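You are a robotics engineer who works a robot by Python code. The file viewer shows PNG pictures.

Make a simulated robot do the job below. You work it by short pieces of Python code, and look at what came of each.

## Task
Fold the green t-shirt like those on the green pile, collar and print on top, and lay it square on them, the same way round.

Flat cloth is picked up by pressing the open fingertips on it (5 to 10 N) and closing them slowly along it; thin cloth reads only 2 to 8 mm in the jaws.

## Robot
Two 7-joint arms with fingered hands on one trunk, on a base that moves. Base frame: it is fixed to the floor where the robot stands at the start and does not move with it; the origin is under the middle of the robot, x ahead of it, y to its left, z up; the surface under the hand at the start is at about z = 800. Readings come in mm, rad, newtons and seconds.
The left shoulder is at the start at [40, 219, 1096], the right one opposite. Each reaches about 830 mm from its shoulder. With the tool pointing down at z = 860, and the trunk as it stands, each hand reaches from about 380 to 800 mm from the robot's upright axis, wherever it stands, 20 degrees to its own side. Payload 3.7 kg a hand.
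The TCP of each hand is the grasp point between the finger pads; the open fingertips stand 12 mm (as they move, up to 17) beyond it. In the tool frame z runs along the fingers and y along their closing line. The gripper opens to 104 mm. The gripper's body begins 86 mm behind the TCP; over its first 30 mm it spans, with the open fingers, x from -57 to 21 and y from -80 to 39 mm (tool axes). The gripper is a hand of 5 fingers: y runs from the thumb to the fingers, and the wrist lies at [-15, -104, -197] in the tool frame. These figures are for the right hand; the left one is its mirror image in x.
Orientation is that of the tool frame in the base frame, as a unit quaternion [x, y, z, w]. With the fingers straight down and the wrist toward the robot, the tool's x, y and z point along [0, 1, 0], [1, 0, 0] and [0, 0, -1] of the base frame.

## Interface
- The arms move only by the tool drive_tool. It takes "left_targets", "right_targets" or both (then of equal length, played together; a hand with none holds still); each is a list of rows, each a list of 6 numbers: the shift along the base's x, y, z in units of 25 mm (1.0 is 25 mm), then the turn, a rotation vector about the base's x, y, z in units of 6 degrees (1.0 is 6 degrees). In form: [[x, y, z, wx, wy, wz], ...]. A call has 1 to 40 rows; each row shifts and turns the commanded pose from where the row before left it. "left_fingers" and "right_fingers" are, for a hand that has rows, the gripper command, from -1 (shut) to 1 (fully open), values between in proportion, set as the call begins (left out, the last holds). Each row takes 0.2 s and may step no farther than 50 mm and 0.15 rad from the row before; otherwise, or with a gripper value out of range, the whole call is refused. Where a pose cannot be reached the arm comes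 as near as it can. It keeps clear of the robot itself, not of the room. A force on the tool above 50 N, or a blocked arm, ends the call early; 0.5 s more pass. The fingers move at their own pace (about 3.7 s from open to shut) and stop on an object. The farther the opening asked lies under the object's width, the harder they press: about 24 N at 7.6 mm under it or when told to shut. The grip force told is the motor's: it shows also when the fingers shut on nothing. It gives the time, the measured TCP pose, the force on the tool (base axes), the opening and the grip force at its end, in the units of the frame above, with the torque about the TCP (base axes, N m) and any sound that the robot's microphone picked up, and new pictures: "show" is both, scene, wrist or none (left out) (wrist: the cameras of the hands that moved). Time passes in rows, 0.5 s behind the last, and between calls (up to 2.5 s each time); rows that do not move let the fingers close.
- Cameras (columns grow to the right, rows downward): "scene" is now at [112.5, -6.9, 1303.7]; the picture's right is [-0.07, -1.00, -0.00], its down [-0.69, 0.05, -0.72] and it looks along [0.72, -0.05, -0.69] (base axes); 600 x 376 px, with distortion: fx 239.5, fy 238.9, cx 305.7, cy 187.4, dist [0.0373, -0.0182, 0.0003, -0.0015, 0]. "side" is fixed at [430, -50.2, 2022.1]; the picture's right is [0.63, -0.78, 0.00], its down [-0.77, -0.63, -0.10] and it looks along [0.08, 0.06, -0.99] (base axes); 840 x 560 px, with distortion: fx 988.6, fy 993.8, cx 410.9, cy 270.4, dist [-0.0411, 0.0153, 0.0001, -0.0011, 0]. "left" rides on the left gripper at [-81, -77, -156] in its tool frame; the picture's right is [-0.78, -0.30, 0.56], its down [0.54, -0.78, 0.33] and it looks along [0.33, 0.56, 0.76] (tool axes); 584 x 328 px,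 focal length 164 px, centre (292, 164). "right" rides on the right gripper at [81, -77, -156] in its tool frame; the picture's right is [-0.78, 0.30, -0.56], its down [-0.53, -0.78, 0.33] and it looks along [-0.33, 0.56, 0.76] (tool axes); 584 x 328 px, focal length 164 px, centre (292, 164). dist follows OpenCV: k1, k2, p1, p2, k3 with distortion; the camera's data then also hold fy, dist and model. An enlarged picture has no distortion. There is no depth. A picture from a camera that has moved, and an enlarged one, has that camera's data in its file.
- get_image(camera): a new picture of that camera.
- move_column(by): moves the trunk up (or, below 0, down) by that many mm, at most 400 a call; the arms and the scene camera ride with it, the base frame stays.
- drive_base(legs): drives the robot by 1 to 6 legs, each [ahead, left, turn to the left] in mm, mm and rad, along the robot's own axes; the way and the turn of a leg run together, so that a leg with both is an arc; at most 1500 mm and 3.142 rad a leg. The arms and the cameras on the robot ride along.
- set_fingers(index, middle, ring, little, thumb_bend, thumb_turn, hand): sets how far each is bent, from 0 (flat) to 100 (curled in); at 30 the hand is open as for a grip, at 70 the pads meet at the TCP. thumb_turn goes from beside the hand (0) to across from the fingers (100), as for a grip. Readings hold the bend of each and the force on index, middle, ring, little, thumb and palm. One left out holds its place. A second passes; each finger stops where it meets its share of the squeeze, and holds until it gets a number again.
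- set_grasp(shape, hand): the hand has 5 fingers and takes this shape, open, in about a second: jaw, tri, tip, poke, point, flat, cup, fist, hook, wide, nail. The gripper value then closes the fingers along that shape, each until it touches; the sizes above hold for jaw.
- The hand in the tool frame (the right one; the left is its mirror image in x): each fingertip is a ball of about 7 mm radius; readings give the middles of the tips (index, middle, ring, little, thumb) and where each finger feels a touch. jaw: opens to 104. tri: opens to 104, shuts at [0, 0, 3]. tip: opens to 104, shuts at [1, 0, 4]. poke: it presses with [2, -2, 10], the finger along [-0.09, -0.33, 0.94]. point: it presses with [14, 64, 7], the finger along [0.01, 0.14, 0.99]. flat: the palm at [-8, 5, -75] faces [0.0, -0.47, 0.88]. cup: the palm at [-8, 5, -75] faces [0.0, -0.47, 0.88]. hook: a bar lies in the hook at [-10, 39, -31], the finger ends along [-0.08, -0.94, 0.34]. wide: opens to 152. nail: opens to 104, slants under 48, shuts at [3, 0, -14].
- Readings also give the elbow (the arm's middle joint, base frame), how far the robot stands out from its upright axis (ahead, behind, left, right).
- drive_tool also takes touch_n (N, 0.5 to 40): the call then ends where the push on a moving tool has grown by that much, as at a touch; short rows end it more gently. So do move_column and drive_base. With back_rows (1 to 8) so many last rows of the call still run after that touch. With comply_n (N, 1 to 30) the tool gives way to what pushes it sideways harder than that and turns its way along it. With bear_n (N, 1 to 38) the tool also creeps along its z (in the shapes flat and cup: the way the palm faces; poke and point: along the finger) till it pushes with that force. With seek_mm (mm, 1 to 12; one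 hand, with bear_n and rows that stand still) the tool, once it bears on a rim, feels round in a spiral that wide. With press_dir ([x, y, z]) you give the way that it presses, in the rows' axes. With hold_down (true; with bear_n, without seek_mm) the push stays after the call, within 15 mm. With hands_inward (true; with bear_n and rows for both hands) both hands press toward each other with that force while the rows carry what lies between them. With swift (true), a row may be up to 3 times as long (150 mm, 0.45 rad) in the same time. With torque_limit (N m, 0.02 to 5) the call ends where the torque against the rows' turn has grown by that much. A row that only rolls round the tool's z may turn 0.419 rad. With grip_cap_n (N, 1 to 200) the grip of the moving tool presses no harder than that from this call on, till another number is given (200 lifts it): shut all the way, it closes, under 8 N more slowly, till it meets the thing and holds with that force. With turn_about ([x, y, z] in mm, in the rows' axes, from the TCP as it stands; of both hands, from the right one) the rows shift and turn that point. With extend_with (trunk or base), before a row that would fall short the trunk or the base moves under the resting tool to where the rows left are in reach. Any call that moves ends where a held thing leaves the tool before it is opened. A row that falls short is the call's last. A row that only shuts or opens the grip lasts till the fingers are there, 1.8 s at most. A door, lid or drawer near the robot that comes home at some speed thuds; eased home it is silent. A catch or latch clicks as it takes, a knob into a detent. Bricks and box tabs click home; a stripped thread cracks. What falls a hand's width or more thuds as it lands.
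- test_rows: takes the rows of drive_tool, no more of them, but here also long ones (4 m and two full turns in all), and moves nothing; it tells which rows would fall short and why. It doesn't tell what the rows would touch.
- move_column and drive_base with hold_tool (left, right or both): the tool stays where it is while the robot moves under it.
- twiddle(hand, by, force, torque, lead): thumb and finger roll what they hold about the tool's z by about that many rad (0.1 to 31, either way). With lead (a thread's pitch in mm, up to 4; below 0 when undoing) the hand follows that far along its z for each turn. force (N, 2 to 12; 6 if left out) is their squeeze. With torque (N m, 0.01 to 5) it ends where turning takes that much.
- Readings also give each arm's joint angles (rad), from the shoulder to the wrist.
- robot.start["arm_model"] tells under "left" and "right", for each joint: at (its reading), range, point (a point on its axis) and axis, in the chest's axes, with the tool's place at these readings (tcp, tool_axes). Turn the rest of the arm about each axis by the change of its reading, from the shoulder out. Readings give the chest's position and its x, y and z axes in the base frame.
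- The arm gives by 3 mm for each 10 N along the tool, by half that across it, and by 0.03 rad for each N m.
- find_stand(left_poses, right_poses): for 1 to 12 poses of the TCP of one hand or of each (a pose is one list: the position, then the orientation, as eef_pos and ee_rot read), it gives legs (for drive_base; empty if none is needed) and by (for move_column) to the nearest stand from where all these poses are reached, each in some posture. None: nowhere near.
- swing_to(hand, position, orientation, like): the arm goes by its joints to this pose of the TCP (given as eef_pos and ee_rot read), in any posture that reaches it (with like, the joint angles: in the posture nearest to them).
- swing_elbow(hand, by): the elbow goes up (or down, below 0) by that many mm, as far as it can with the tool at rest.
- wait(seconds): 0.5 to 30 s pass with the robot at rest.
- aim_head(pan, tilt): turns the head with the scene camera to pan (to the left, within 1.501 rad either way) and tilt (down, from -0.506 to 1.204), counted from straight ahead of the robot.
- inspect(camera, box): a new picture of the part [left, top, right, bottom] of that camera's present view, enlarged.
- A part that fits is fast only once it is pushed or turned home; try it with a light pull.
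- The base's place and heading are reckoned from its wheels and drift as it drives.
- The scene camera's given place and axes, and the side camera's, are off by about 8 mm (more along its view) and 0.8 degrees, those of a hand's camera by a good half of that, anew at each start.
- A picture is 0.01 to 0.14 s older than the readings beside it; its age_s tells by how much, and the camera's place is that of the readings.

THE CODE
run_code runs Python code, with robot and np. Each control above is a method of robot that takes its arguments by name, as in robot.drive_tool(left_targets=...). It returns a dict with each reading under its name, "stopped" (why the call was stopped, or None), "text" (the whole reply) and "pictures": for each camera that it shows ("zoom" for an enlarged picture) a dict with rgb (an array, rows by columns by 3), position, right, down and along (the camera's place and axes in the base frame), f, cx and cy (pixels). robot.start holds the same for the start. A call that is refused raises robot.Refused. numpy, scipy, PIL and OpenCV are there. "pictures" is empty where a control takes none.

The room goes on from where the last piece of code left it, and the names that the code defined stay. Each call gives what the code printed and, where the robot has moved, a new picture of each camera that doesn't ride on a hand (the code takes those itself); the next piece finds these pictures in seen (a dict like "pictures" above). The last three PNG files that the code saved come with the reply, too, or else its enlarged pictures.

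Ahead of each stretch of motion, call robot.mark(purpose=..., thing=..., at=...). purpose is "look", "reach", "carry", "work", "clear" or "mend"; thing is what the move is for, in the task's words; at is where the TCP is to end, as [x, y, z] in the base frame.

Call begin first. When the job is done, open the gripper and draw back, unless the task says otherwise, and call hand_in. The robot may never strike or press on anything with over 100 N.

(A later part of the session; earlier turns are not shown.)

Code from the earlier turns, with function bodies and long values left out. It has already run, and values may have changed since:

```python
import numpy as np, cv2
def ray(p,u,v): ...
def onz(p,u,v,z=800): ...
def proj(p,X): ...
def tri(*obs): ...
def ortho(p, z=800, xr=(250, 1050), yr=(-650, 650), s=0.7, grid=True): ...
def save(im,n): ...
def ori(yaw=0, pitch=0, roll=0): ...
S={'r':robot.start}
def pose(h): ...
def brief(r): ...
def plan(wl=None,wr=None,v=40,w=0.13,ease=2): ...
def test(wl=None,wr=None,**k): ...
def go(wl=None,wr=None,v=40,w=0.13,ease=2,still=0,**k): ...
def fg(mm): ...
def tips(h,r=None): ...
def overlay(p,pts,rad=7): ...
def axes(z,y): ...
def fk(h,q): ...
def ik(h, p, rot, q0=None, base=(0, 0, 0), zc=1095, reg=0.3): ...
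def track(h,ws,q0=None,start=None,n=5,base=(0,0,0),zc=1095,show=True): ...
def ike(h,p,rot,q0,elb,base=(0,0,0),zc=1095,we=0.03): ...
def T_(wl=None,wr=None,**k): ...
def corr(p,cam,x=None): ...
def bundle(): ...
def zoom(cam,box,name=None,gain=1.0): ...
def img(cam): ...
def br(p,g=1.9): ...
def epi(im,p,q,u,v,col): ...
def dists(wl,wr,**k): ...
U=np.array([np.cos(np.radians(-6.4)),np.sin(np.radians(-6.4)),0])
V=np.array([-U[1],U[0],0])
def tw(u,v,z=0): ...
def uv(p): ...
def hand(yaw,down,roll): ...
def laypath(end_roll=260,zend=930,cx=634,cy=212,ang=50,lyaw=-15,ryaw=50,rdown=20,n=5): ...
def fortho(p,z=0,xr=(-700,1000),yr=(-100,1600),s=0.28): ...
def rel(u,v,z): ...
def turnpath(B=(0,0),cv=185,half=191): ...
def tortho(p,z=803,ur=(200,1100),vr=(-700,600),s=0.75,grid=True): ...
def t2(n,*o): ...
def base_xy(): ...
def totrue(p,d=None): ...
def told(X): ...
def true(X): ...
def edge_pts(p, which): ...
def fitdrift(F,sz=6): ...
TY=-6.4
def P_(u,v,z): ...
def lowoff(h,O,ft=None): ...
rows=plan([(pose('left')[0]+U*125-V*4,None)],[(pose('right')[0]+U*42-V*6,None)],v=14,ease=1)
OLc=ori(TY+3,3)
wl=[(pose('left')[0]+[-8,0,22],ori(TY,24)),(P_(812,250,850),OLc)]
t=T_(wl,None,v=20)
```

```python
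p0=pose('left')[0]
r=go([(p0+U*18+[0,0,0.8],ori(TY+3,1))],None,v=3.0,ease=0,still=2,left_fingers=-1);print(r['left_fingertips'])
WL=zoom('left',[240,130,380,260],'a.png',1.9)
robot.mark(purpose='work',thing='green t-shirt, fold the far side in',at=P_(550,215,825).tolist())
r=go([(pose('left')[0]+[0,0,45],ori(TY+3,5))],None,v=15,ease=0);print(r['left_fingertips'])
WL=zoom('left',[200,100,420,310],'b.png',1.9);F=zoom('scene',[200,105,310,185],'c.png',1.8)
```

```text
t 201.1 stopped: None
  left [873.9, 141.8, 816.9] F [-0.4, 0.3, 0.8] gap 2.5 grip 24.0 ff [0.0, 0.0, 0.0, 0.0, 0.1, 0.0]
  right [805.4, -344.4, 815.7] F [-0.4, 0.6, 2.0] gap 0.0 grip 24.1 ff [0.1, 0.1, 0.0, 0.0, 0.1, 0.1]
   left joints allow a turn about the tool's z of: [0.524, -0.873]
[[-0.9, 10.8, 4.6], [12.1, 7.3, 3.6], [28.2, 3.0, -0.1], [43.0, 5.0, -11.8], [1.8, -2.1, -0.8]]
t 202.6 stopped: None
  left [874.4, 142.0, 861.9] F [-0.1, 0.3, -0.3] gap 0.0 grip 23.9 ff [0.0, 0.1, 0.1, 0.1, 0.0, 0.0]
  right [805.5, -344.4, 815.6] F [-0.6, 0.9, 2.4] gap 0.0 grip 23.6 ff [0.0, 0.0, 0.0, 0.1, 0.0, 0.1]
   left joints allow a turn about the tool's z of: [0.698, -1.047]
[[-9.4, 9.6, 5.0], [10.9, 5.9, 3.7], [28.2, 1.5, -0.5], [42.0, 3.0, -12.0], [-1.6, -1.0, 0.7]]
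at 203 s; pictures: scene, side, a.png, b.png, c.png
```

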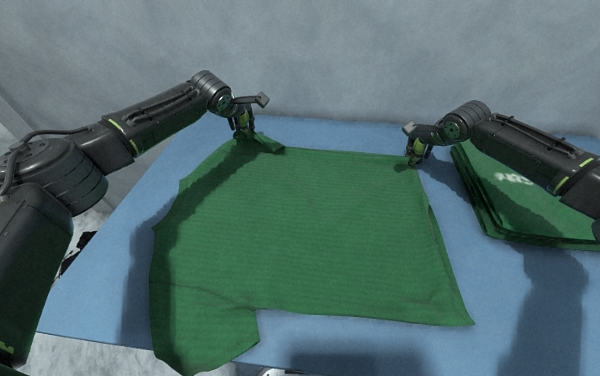

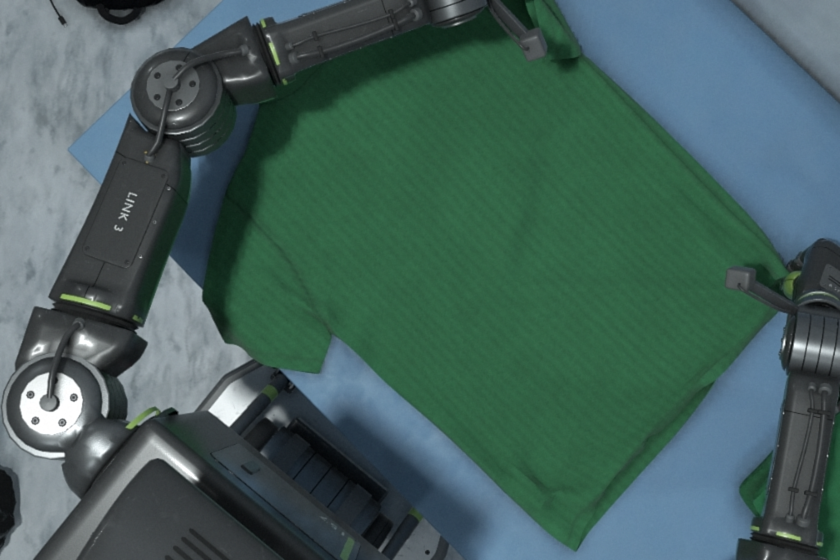

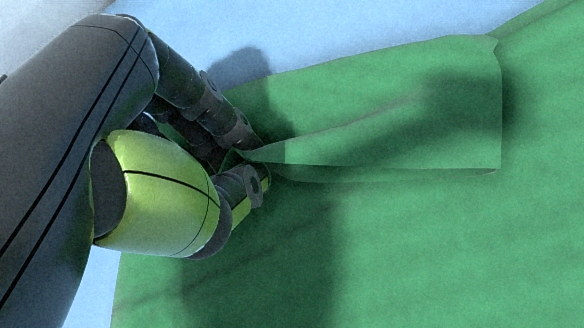

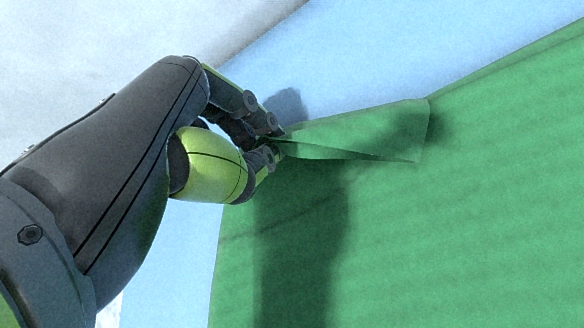

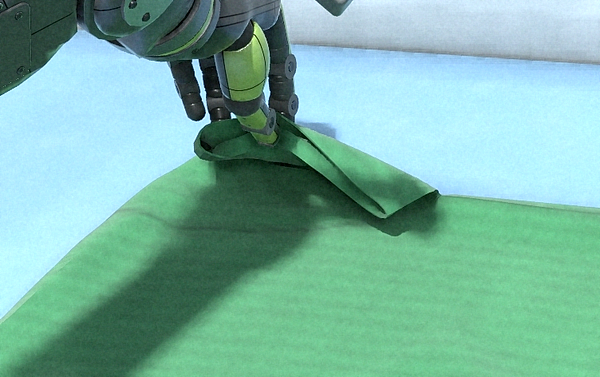

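```python
wl=[(P_(845,240,915),ori(TY+2,8)),(P_(805,230,960),ori(TY+1,12)),(P_(750,222,972),ori(TY,16)),(P_(655,217,940),ori(TY,20)),(P_(600,214,880),ori(TY,22)),(P_(586,214,832),ori(TY,22))]
wr=[(P_(830,-239,842),ori(TY+8,4)),(P_(806,-240,864),ori(TY+7,10)),(P_(775,-241,872),ori(TY+6,15)),(P_(738,-243,860),ori(TY+5,20)),(P_(718,-244,842),ori(TY+4,24)),(P_(712,-245,827),ori(TY+4,25))]
t=T_(wl,wr,v=20)
if 'every row' in t['text']:
    r=go(wl[:3],wr[:3],v=20,ease=1);print(r['left_fingertips'],r['right_fingertips'])
    Z1=zoom('scene',[170,80,470,270],'a.png',1.6)
```

```text
23 23 every row is in reach
t 205.7 stopped: None
  left [771.1, 125.0, 971.7] F [-0.1, 0.4, -0.1] gap 0.0 grip 24.3 ff [0.1, 0.0, 0.1, 0.0, 0.1, 0.0]
  right [739.6, -337.6, 872.0] F [0.0, 0.0, -0.4] gap 0.0 grip 24.4 ff [0.0, 0.0, 0.1, 0.1, 0.0, 0.0]
   left joints allow a turn about the tool's z of: [2.269, -2.443] | right joints allow a turn about the tool's z of: [2.618, -3.142]
[[-9.4, 9.6, 5.0], [10.4, 5.8, 4.1], [27.9, 0.2, 0.5], [42.5, 1.4, -12.2], [-1.6, -1.0, 0.7]] [[6.1, 4.3, 4.6], [-13.0, 0.9, 4.3], [-27.5, -0.3, 0.2], [-43.2, 1.8, -11.6], [-0.9, -7.0, 3.3]]
at 206 s; pictures: scene, side, a.png
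```

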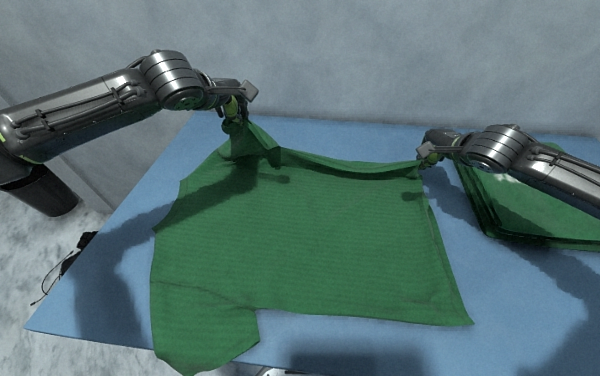

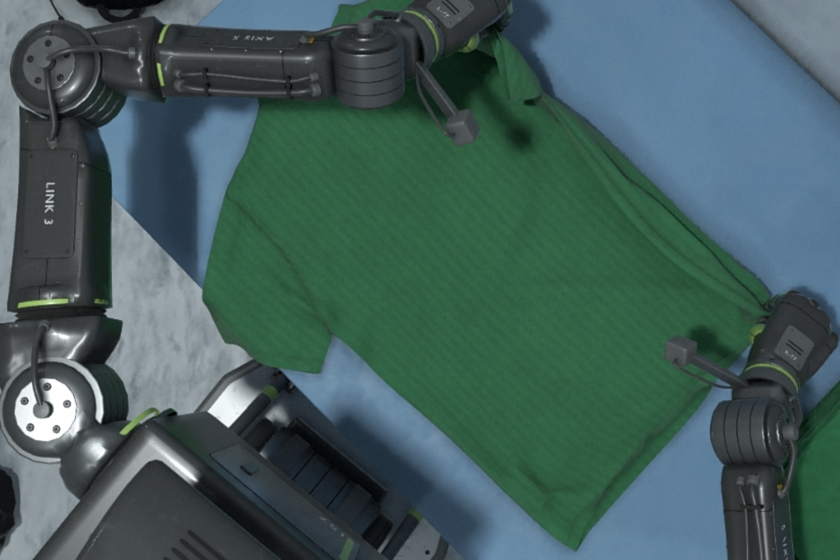

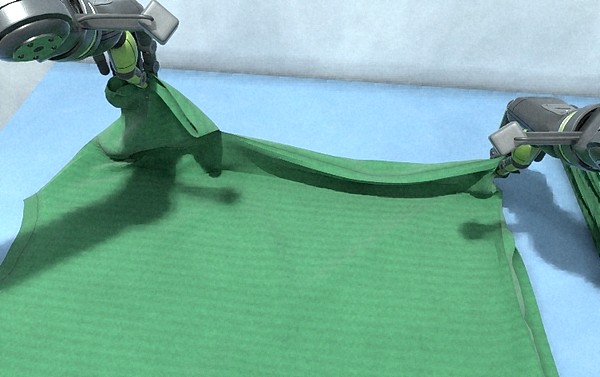

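```python
r=go(wl[3:],wr[3:],v=20,ease=1);print(r['left_fingertips'],r['right_fingertips'])
save(tortho(totrue(img('scene')),z=810,ur=(250,950),vr=(-400,450),s=1.3),'a.png');save(tortho(img('side'),z=810,ur=(250,950),vr=(-400,450),s=1.3),'b.png')
save(np.vstack([br(img('left'),1.5),br(img('right'),1.5)]),'c.png')
```

```text
t 211.8 stopped: None
  left [607.9, 137.3, 832.6] F [-0.1, 0.1, 0.0] gap 0.0 grip 24.2 ff [0.0, 0.0, 0.0, 0.0, 0.1, 0.1]
  right [676.6, -334.5, 827.3] F [0.8, 0.2, 0.2] gap 0.0 grip 23.9 ff [0.0, 0.0, 0.0, 0.1, 0.0, 0.1]
   left joints allow a turn about the tool's z of: [1.047, -0.873] | right joints allow a turn about the tool's z of: [1.92, -0.524]
[[-9.4, 9.6, 5.0], [10.4, 5.8, 4.1], [27.9, 0.2, 0.5], [42.5, 1.4, -12.2], [-1.6, -1.0, 0.7]] [[6.1, 4.3, 4.6], [-13.1, 0.6, 4.9], [-27.5, -0.3, 0.2], [-43.2, 1.8, -11.6], [-0.9, -7.0, 3.3]]
at 213 s; pictures: scene, side, a.png, b.png, c.png
```

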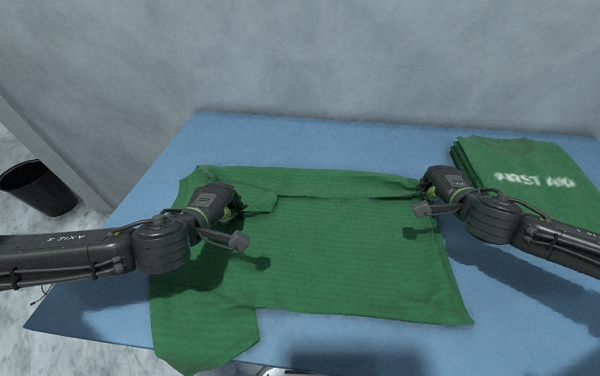

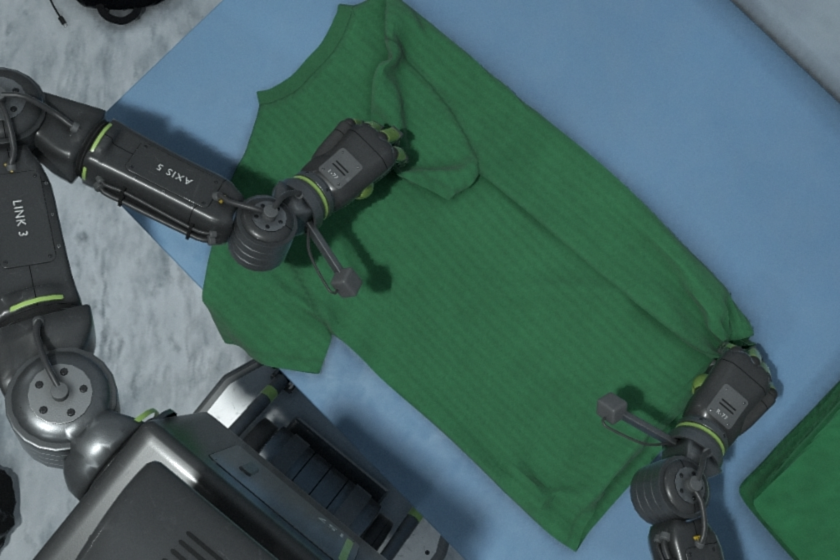

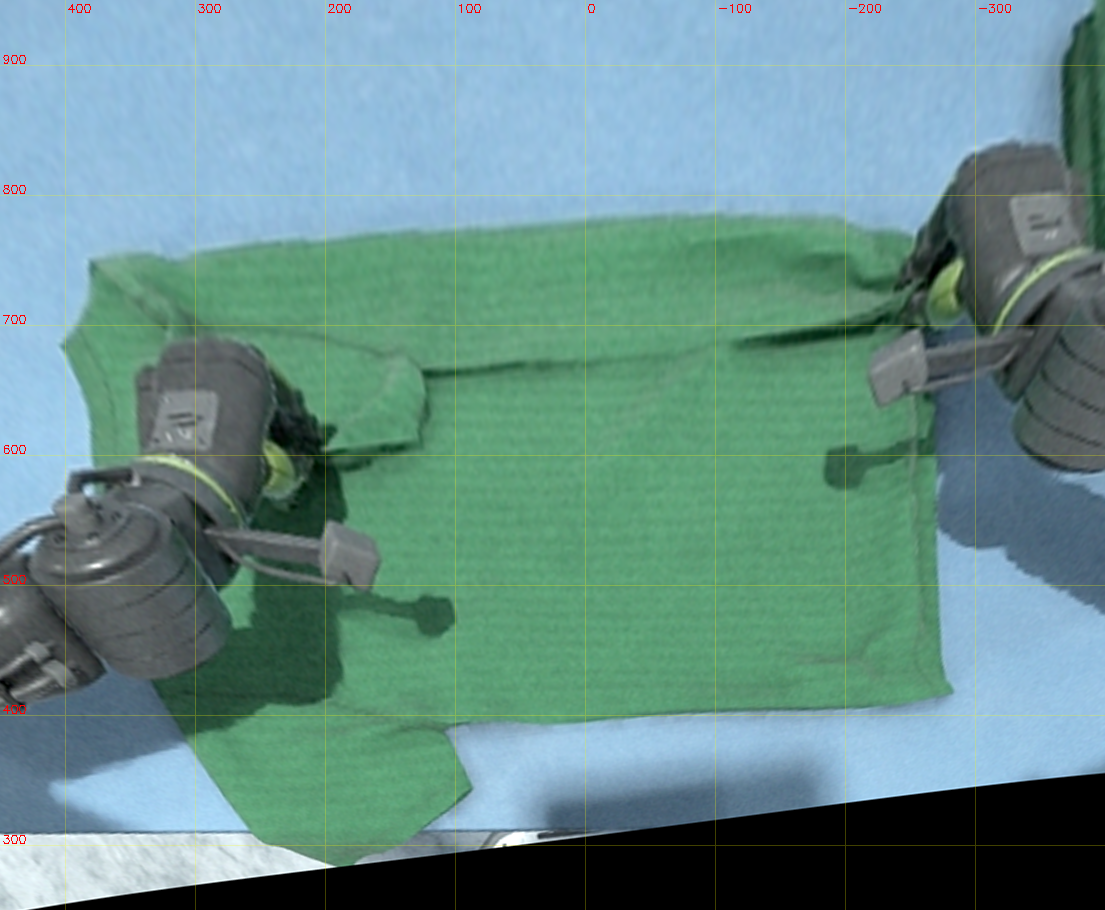

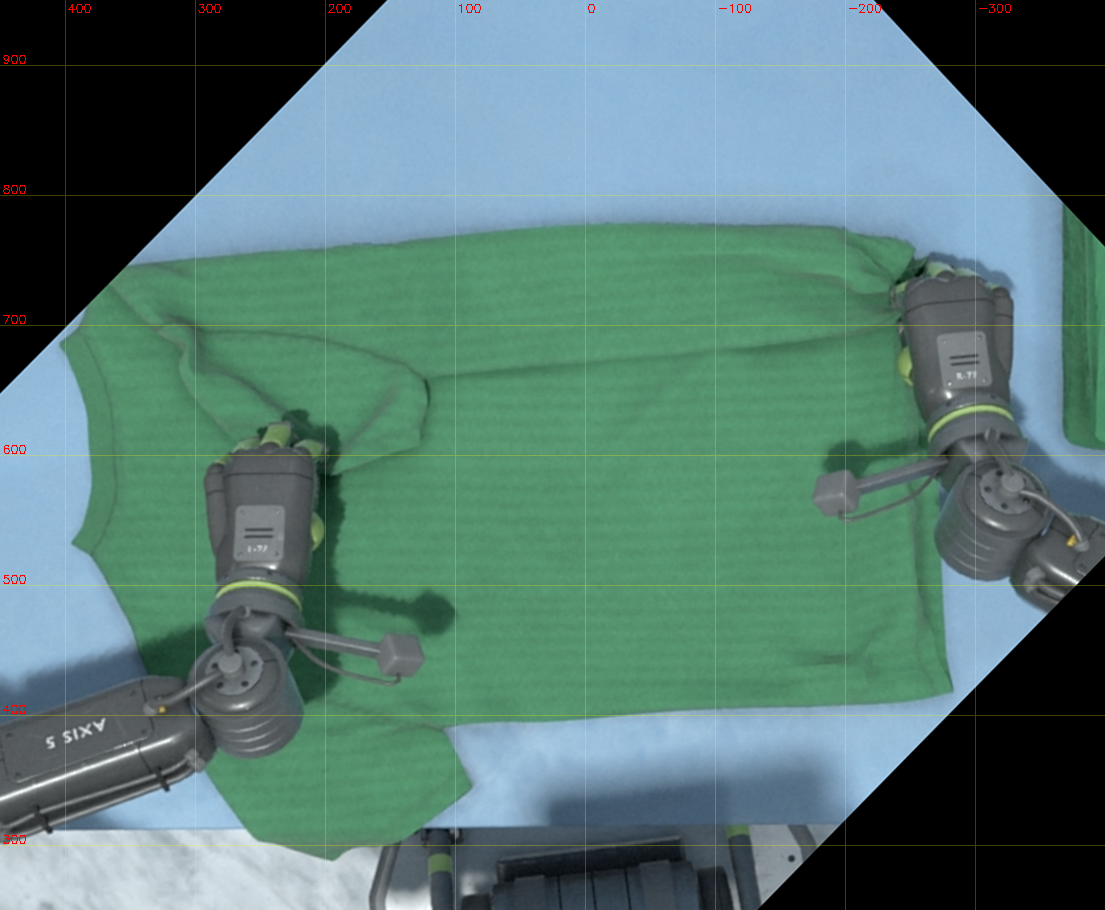

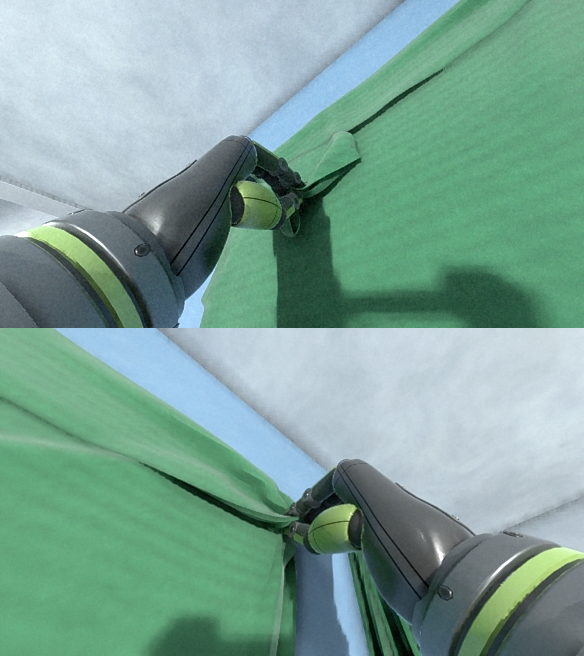

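```python
robot.mark(purpose='clear',thing='green t-shirt, far cuff and hem corner',at=P_(480,300,930).tolist())
r=robot.drive_tool(left_targets=[[0]*6]*4,right_targets=[[0]*6]*4,left_fingers=fg(32),right_fingers=fg(32));S['r']=r
wl=[(P_(580,213,826),ori(TY,6)),(P_(545,208,823),ori(TY,0)),(P_(510,205,828),ori(TY,0)),(P_(495,235,880),ori(TY-5,0)),(P_(540,400,950),ori(TY-10,0))]
wr=[(P_(708,-243,824),ori(TY+4,6)),(P_(680,-242,822),ori(TY+4,0)),(P_(650,-241,826),ori(TY+4,0)),(P_(630,-260,880),ori(TY+6,3)),(P_(600,-350,950),ori(TY+10,10))]
t=T_(wl,wr,v=16,w=.1)
if 'every row' in t['text']:
    r=go(wl[:4],wr[:4],v=14,w=.1,ease=1)
    save(np.vstack([br(img('left'),1.5),br(img('right'),1.5)]),'c.png')
    r=go(wl[4:],wr[4:],v=35)
    save(tortho(totrue(img('scene')),z=810,ur=(250,950),vr=(-400,450),s=1.3),'a.png');save(tortho(img('side'),z=810,ur=(250,950),vr=(-400,450),s=1.3),'b.png')
```

```text
26 26 every row is in reach
t 218.5 stopped: None
  left [522.4, 169.5, 879.9] F [-0.3, 0.3, -0.4] gap 33.1 grip 0.0 ff [0.1, 0.0, 0.0, 0.1, 0.0, 0.0]
  right [593.2, -338.8, 880.2] F [-0.2, 0.6, -0.2] gap 33.8 grip 0.0 ff [0.1, 0.0, 0.0, 0.0, 0.0, 0.0]
   left joints allow a turn about the tool's z of: [4.189, 0.0] | right joints allow a turn about the tool's z of: [1.92, -3.84]
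t 221.2 stopped: None
  left [583.8, 326.5, 949.9] F [-0.2, 0.4, -0.1] gap 33.1 grip 0.2 ff [0.0, 0.0, 0.1, 0.0, 0.1, 0.0]
  right [553.0, -424.7, 949.7] F [-0.3, 0.4, -0.4] gap 33.8 grip 0.0 ff [0.0, 0.1, 0.0, 0.0, 0.0, 0.1]
   left joints allow a turn about the tool's z of: [3.142, -2.793] | right joints allow a turn about the tool's z of: [2.269, -3.491]
at 221 s; pictures: scene, side, c.png, a.png, b.png
```

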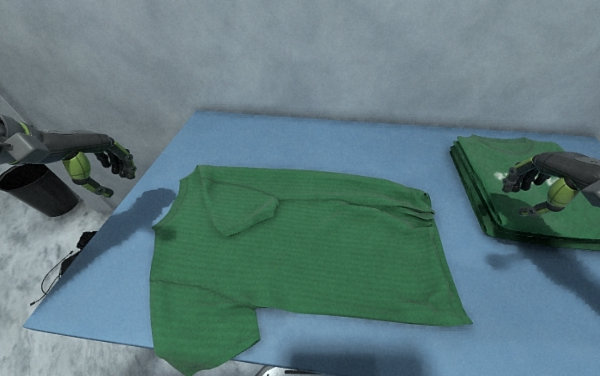

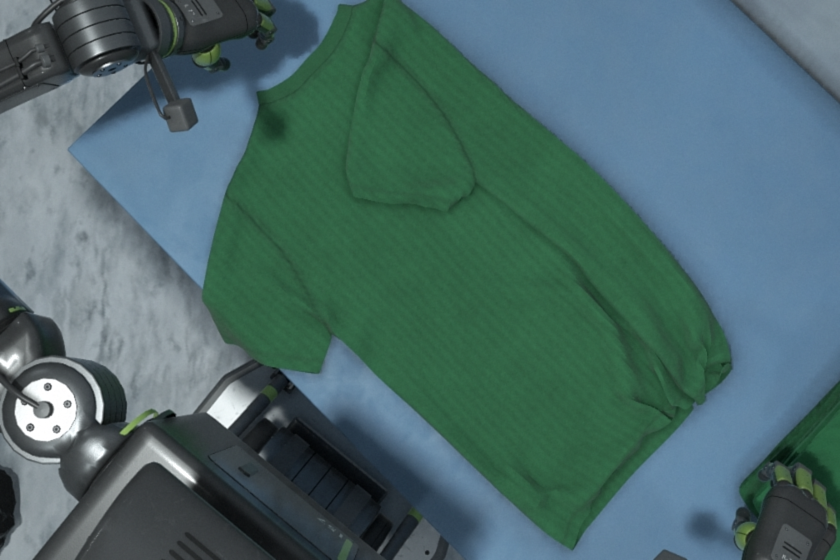

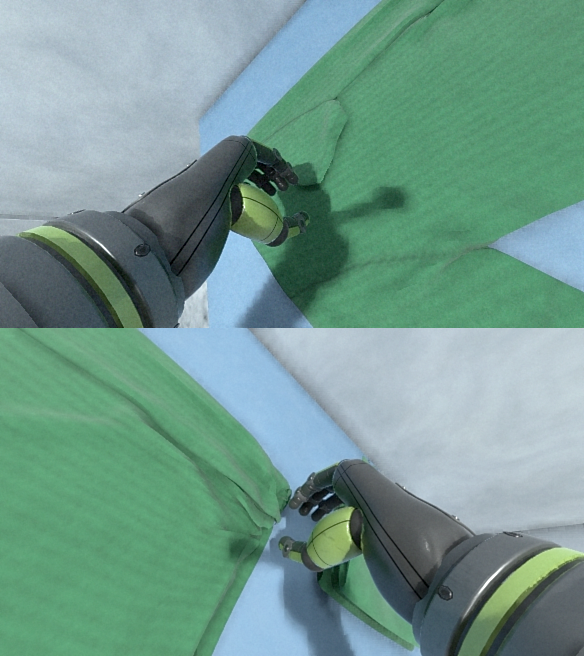

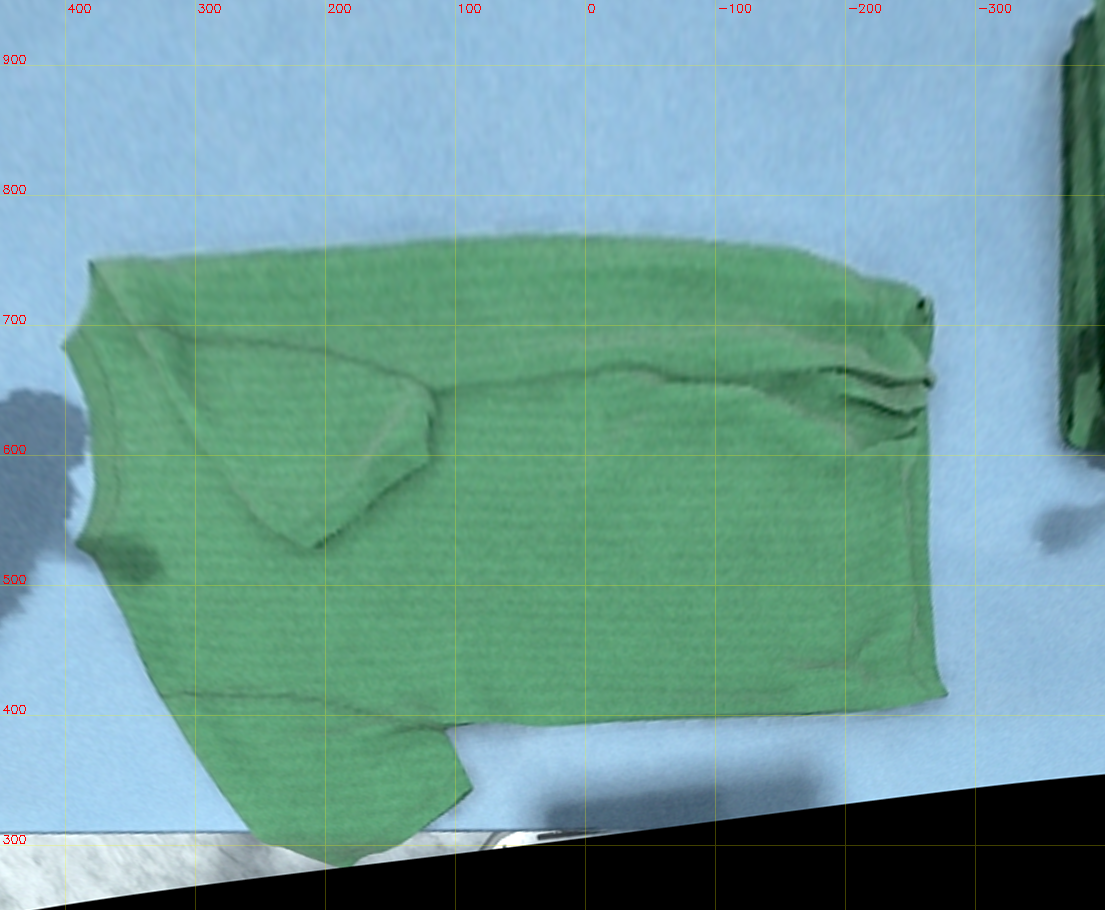

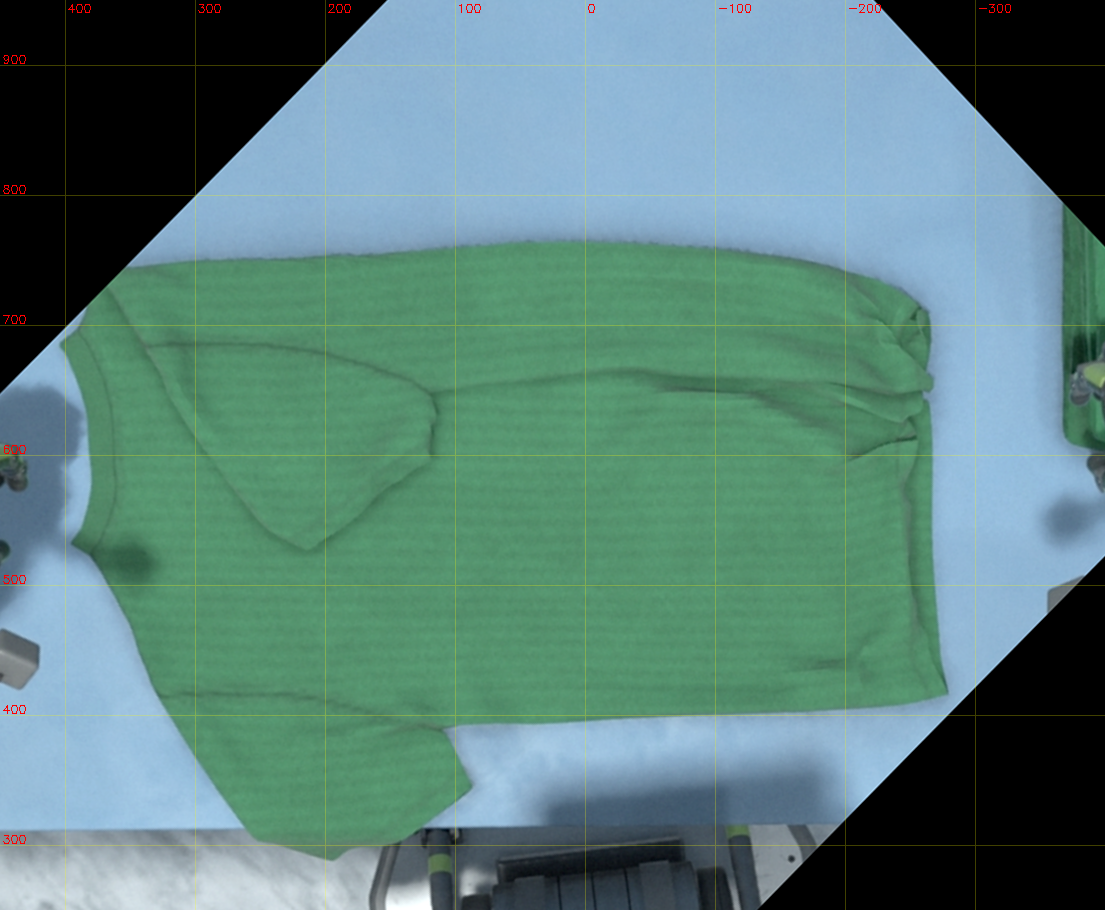

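```python
A=zoom('side',[580,290,760,450],'a.png',1.7);C=zoom('scene',[365,170,455,240],'b.png',1.8);W=zoom('right',[170,70,320,200],'c.png',1.8)
```

```text
at 221 s; pictures: a.png, b.png, c.png
```

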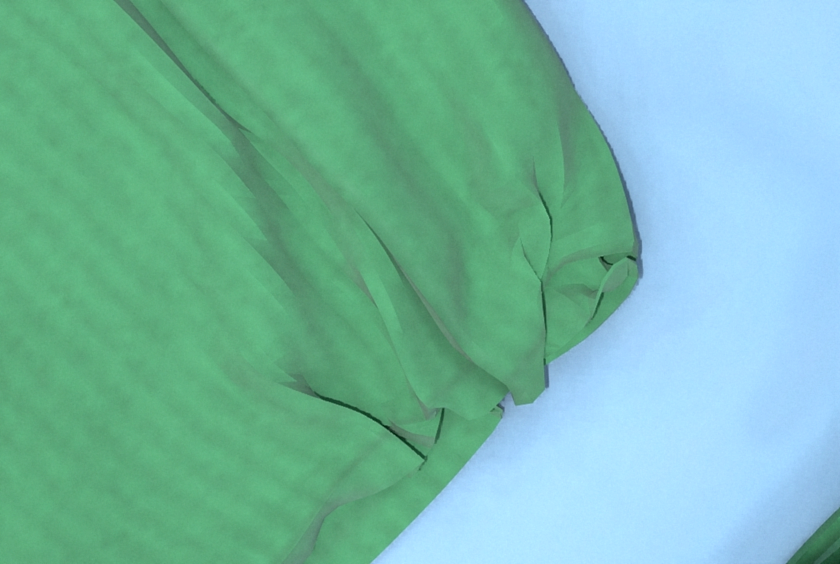

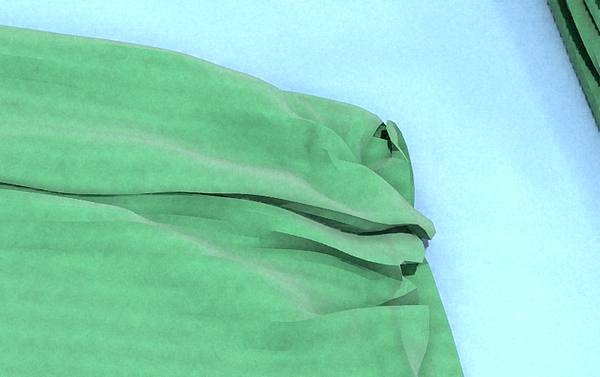

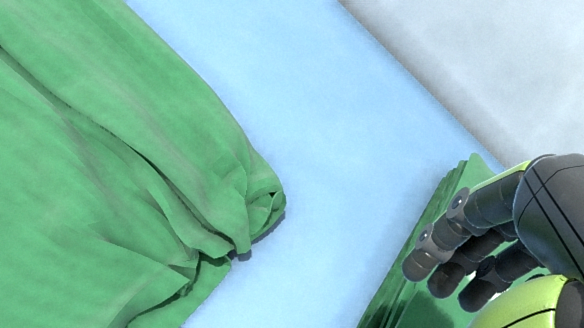

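```python
O=ori(TY,12)
wr=[(P_(680,-270,880),ori(TY+3,12)),(P_(712,-222,835),O)]
robot.mark(purpose='mend',thing='green t-shirt, rucked far hem corner',at=P_(768,-226,820).tolist())
r=go(None,wr,v=28,right_fingers=fg(6))
r=brief(robot.drive_tool(right_targets=[[0,0,-0.14,0,0,0]]*7,touch_n=2.5))
d=(U*54-V*3)/25/6
r=brief(robot.drive_tool(right_targets=[[0]*6]+[[d[0],d[1],0,0,0,0]]*6,bear_n=4,press_dir=[0,0,-1]))
save(tortho(img('side'),z=810,ur=(350,850),vr=(-350,100),s=2),'a.png');W=zoom('right',[100,60,400,328],'b.png',1.7);C=zoom('scene',[345,150,485,270],'c.png',1.8)
```

```text
t 224.4 stopped: None
  left [584.2, 326.9, 949.4] F [-0.4, 0.2, -0.1] gap 33.1 grip 0.1 ff [0.0, 0.0, 0.0, 0.0, 0.0, 0.0]
  right [678.1, -310.4, 835.6] F [-0.2, 0.4, 0.1] gap 5.8 grip 0.1 ff [0.1, 0.0, 0.0, 0.1, 0.1, 0.1]
   right joints allow a turn about the tool's z of: [2.094, -3.665]
t 226.1 stopped: stopped in row 6 (right hand): the force on the tool changed by as much as was asked; the commanded pose now lies on the row's line, as far along as the tool got
  left [584.2, 326.9, 949.3] F [-0.4, 0.3, 0.0] gap 33.1 grip 0.1 ff [0.0, 0.0, 0.1, 0.1, 0.0, 0.0]
  right [678.7, -311.1, 821.5] F [-0.1, -0.3, 1.8] gap 7.1 grip 0.2 ff [0.0, 0.0, 0.0, 0.1, 0.0, 0.0]
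   right joints allow a turn about the tool's z of: [2.094, -0.698] | stopped in row 6 (right hand): the force on the tool changed by as much as was asked; the commanded pose now lies on the row's line, as far along as the tool got
t 227.9 stopped: None
  left [584.0, 327.3, 949.3] F [-0.5, 0.4, 0.0] gap 33.1 grip 0.1 ff [0.1, 0.1, 0.0, 0.0, 0.0, 0.0]
  right [731.6, -319.3, 821.5] F [-1.4, 0.8, 3.8] gap 6.9 grip 0.0 ff [0.1, 0.0, 0.0, 0.1, 0.0, 0.0]
   right joints allow a turn about the tool's z of: [2.443, -0.698]
at 228 s; pictures: scene, side, a.png, b.png, c.png
```

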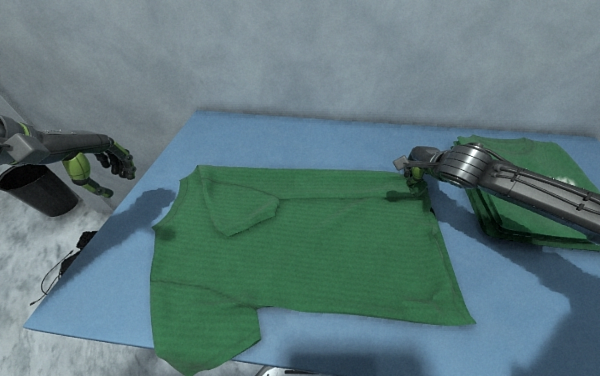

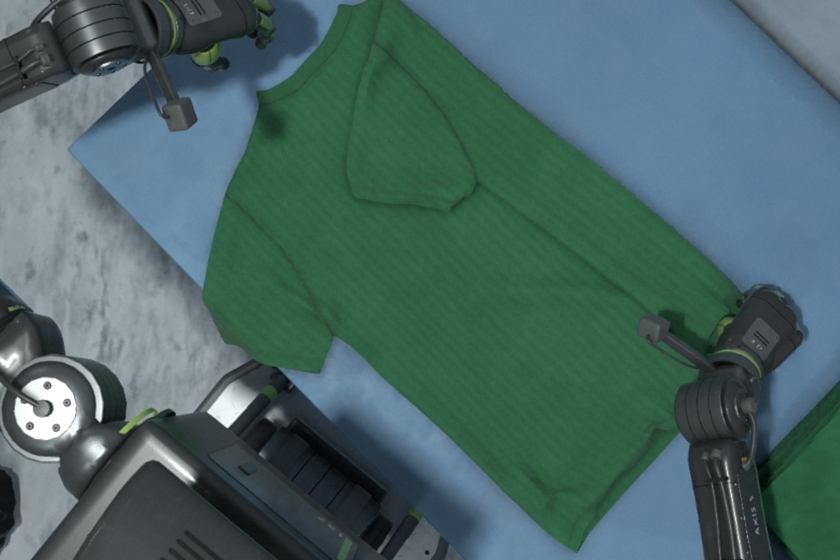

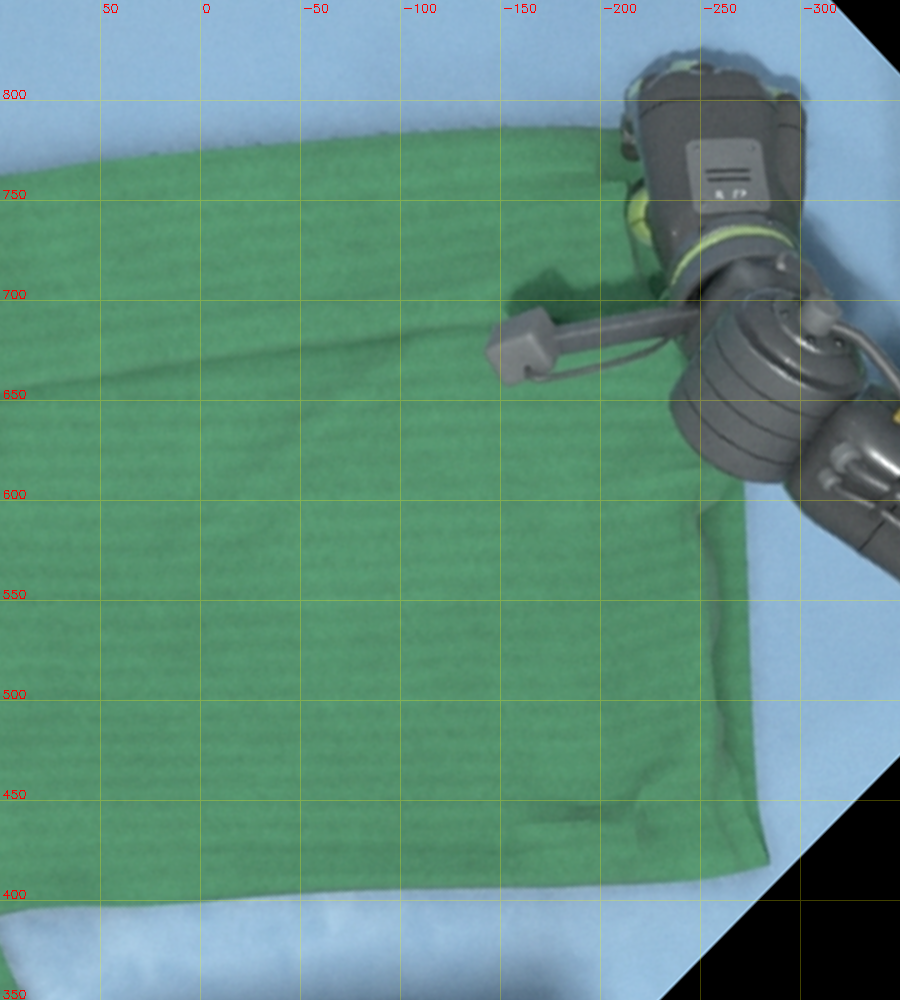

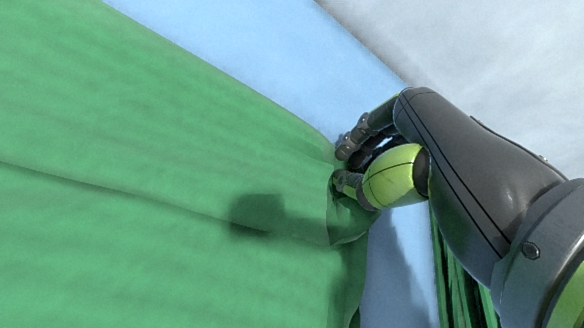

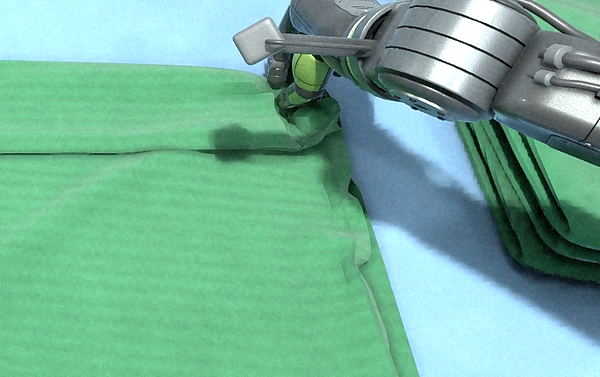

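```python
O3=ori(-5,22,-28)
r=go(None,[(pose('right')[0]+[0,3,25],None),(P_(735,-165,858),O3)],v=20,ease=1,right_fingers=-1)
A=zoom('side',[620,270,800,430],'a.png',1.7);W=zoom('right',[200,110,360,300],'b.png',1.7);C=zoom('scene',[370,150,470,240],'c.png',1.8)
```

```text
t 230.0 stopped: None
  left [584.4, 327.4, 949.0] F [-0.3, 0.3, -0.1] gap 33.1 grip 0.0 ff [0.0, 0.1, 0.0, 0.1, 0.1, 0.0]
  right [709.8, -257.3, 856.4] F [0.1, -0.1, -0.3] gap 0.0 grip 3.4 ff [0.1, 0.0, 0.0, 0.0, 0.0, 0.0]
   right joints allow a turn about the tool's z of: [0.698, -4.014]
at 231 s; pictures: scene, side, a.png, b.png, c.png
```

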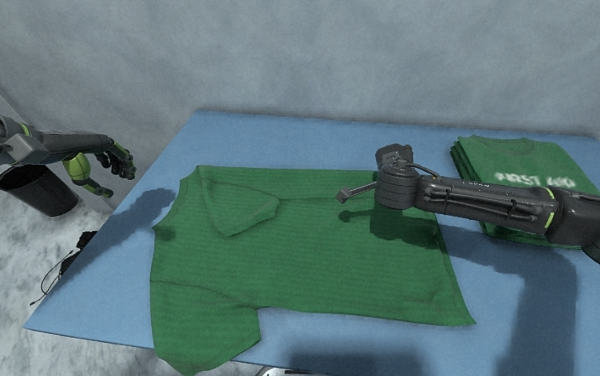

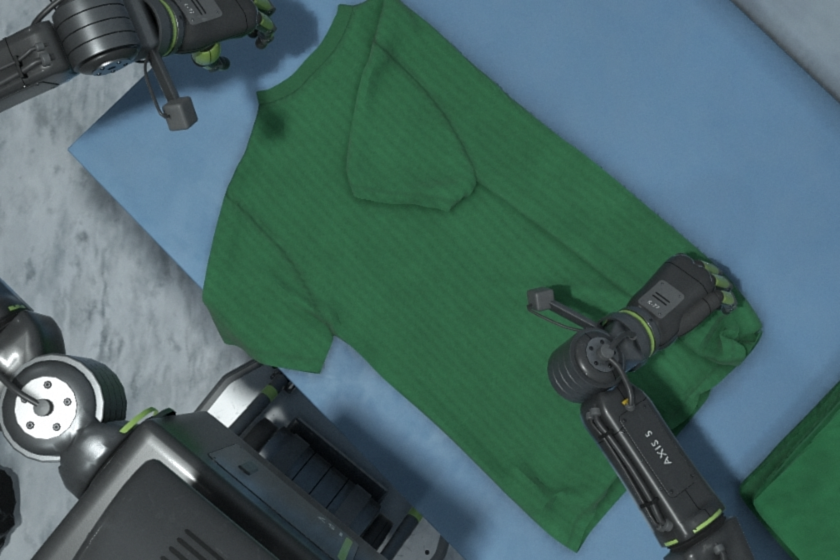

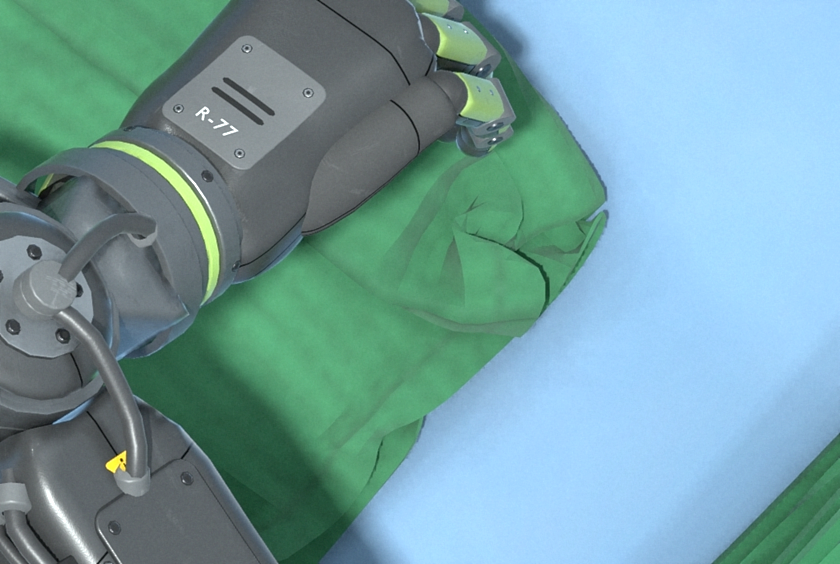

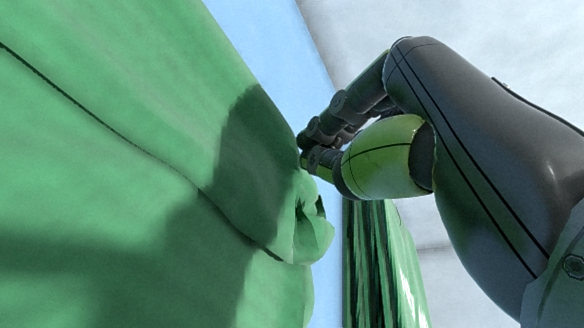

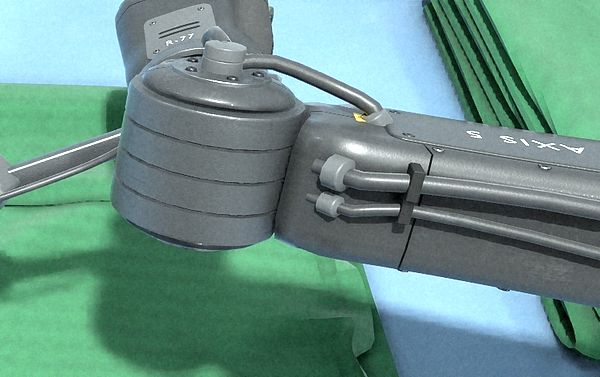

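```python
zt4=812.5-lowoff('right',O3);print(zt4)
robot.mark(purpose='work',thing='green t-shirt, smooth the far hem corner',at=P_(718,-305,zt4).tolist())
r=go(None,[(P_(729,-185,zt4+4),O3),(P_(726,-215,zt4),O3),(P_(722,-260,zt4-2),O3),(P_(717,-305,zt4-4),O3),(P_(690,-315,870),ori(5,20,-15))],v=12,ease=1)
A=zoom('side',[620,270,800,430],'a.png',1.7);W=zoom('right',[130,60,360,300],'b.png',1.7);C=zoom('scene',[370,150,470,240],'c.png',1.8)
```

```text
825.313111735196
t 235.9 stopped: None
  left [583.9, 326.6, 949.6] F [-0.2, 0.4, -0.1] gap 33.1 grip 0.1 ff [0.1, 0.1, 0.0, 0.0, 0.0, 0.0]
  right [645.6, -401.7, 869.9] F [-0.1, -0.3, -0.7] gap 0.0 grip 3.2 ff [0.0, 0.0, 0.0, 0.1, 0.0, 0.0]
   right joints allow a turn about the tool's z of: [2.094, -3.84]
at 236 s; pictures: scene, side, a.png, b.png, c.png
```

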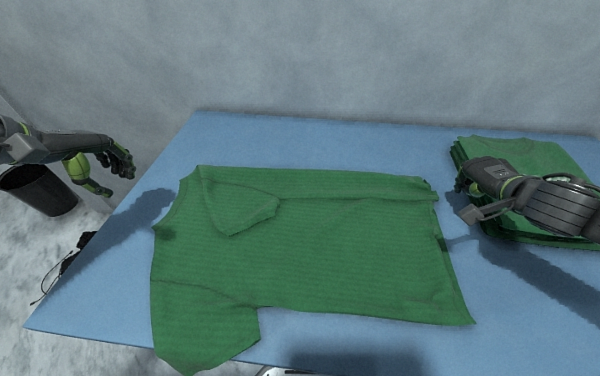

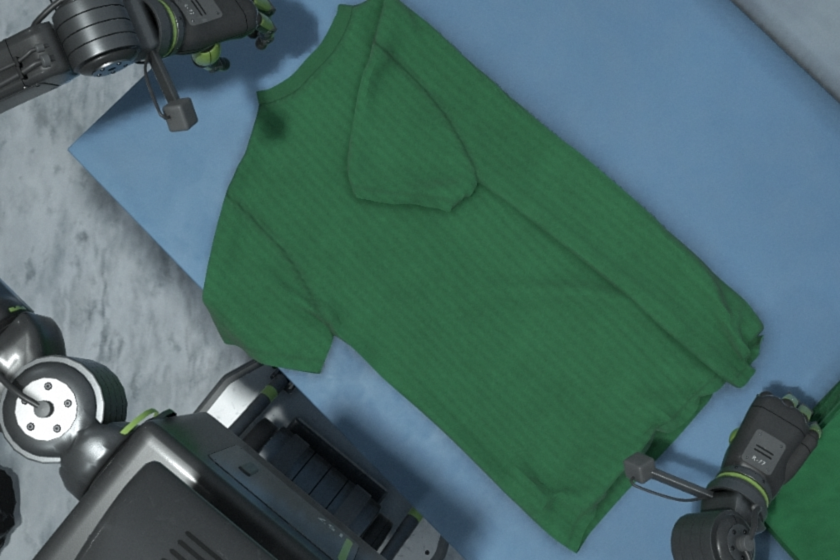

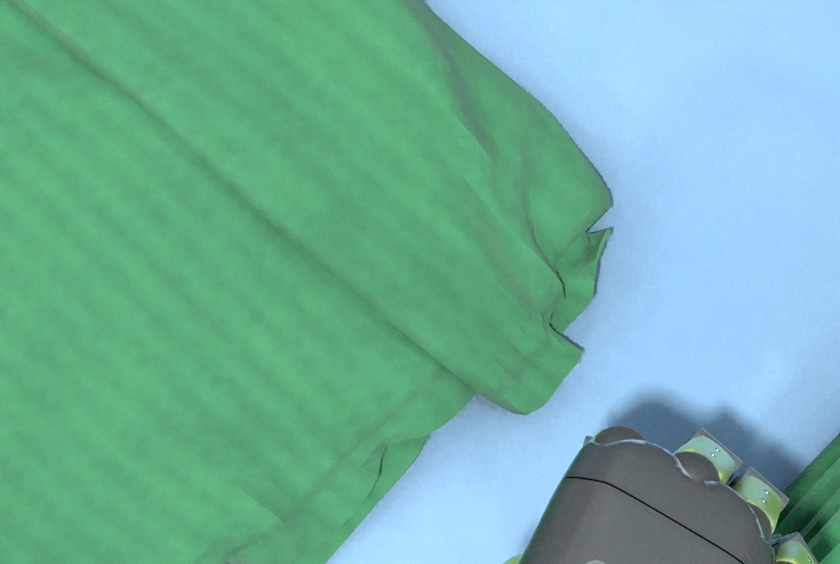

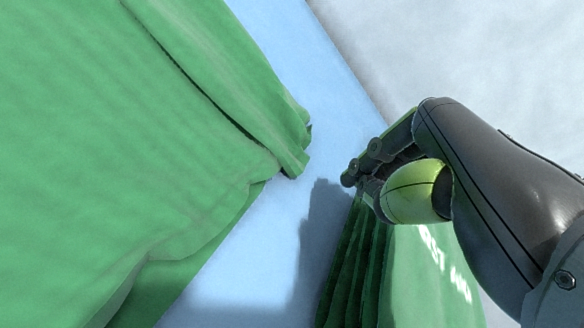

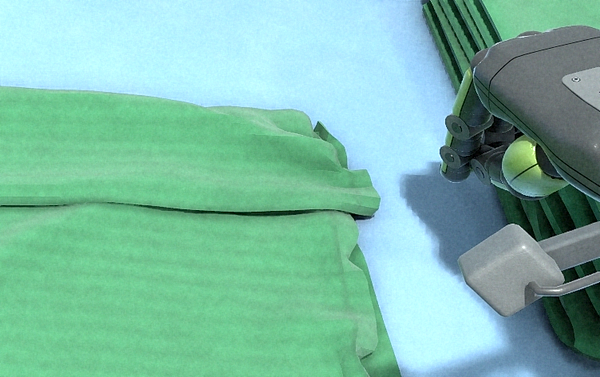

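```python
robot.mark(purpose='reach',thing='green t-shirt, near cuff and near hem corner',at=P_(280,225,800).tolist())
b=S['r']['robot x, y, heading']
r=brief(robot.drive_base(legs=[[-8-b[0],0,0]]));print(r['robot x, y, heading'])
E=zoom('side',[185,255,365,405],'a.png',1.7);F=zoom('scene',[160,205,290,305]);B=zoom('side',[500,450,660,560],'b.png',1.7);D=zoom('scene',[385,205,465,265])
save(np.vstack([br(F,1.6),br(D,1.6)]),'c.png')
```

```text
t 237.9 stopped: None
  left [423.3, 326.5, 949.8] F [-0.4, 0.1, -0.2] gap 33.1 grip 0.0 ff [0.0, 0.0, 0.1, 0.0, 0.1, 0.0]
  right [483.5, -402.0, 870.4] F [0.4, -0.1, -0.5] gap 0.0 grip 3.2 ff [0.0, 0.0, 0.1, 0.1, 0.0, 0.0]
   
[-7.9, -29.2, -0.009]
at 238 s; pictures: scene, side, a.png, b.png, c.png
```

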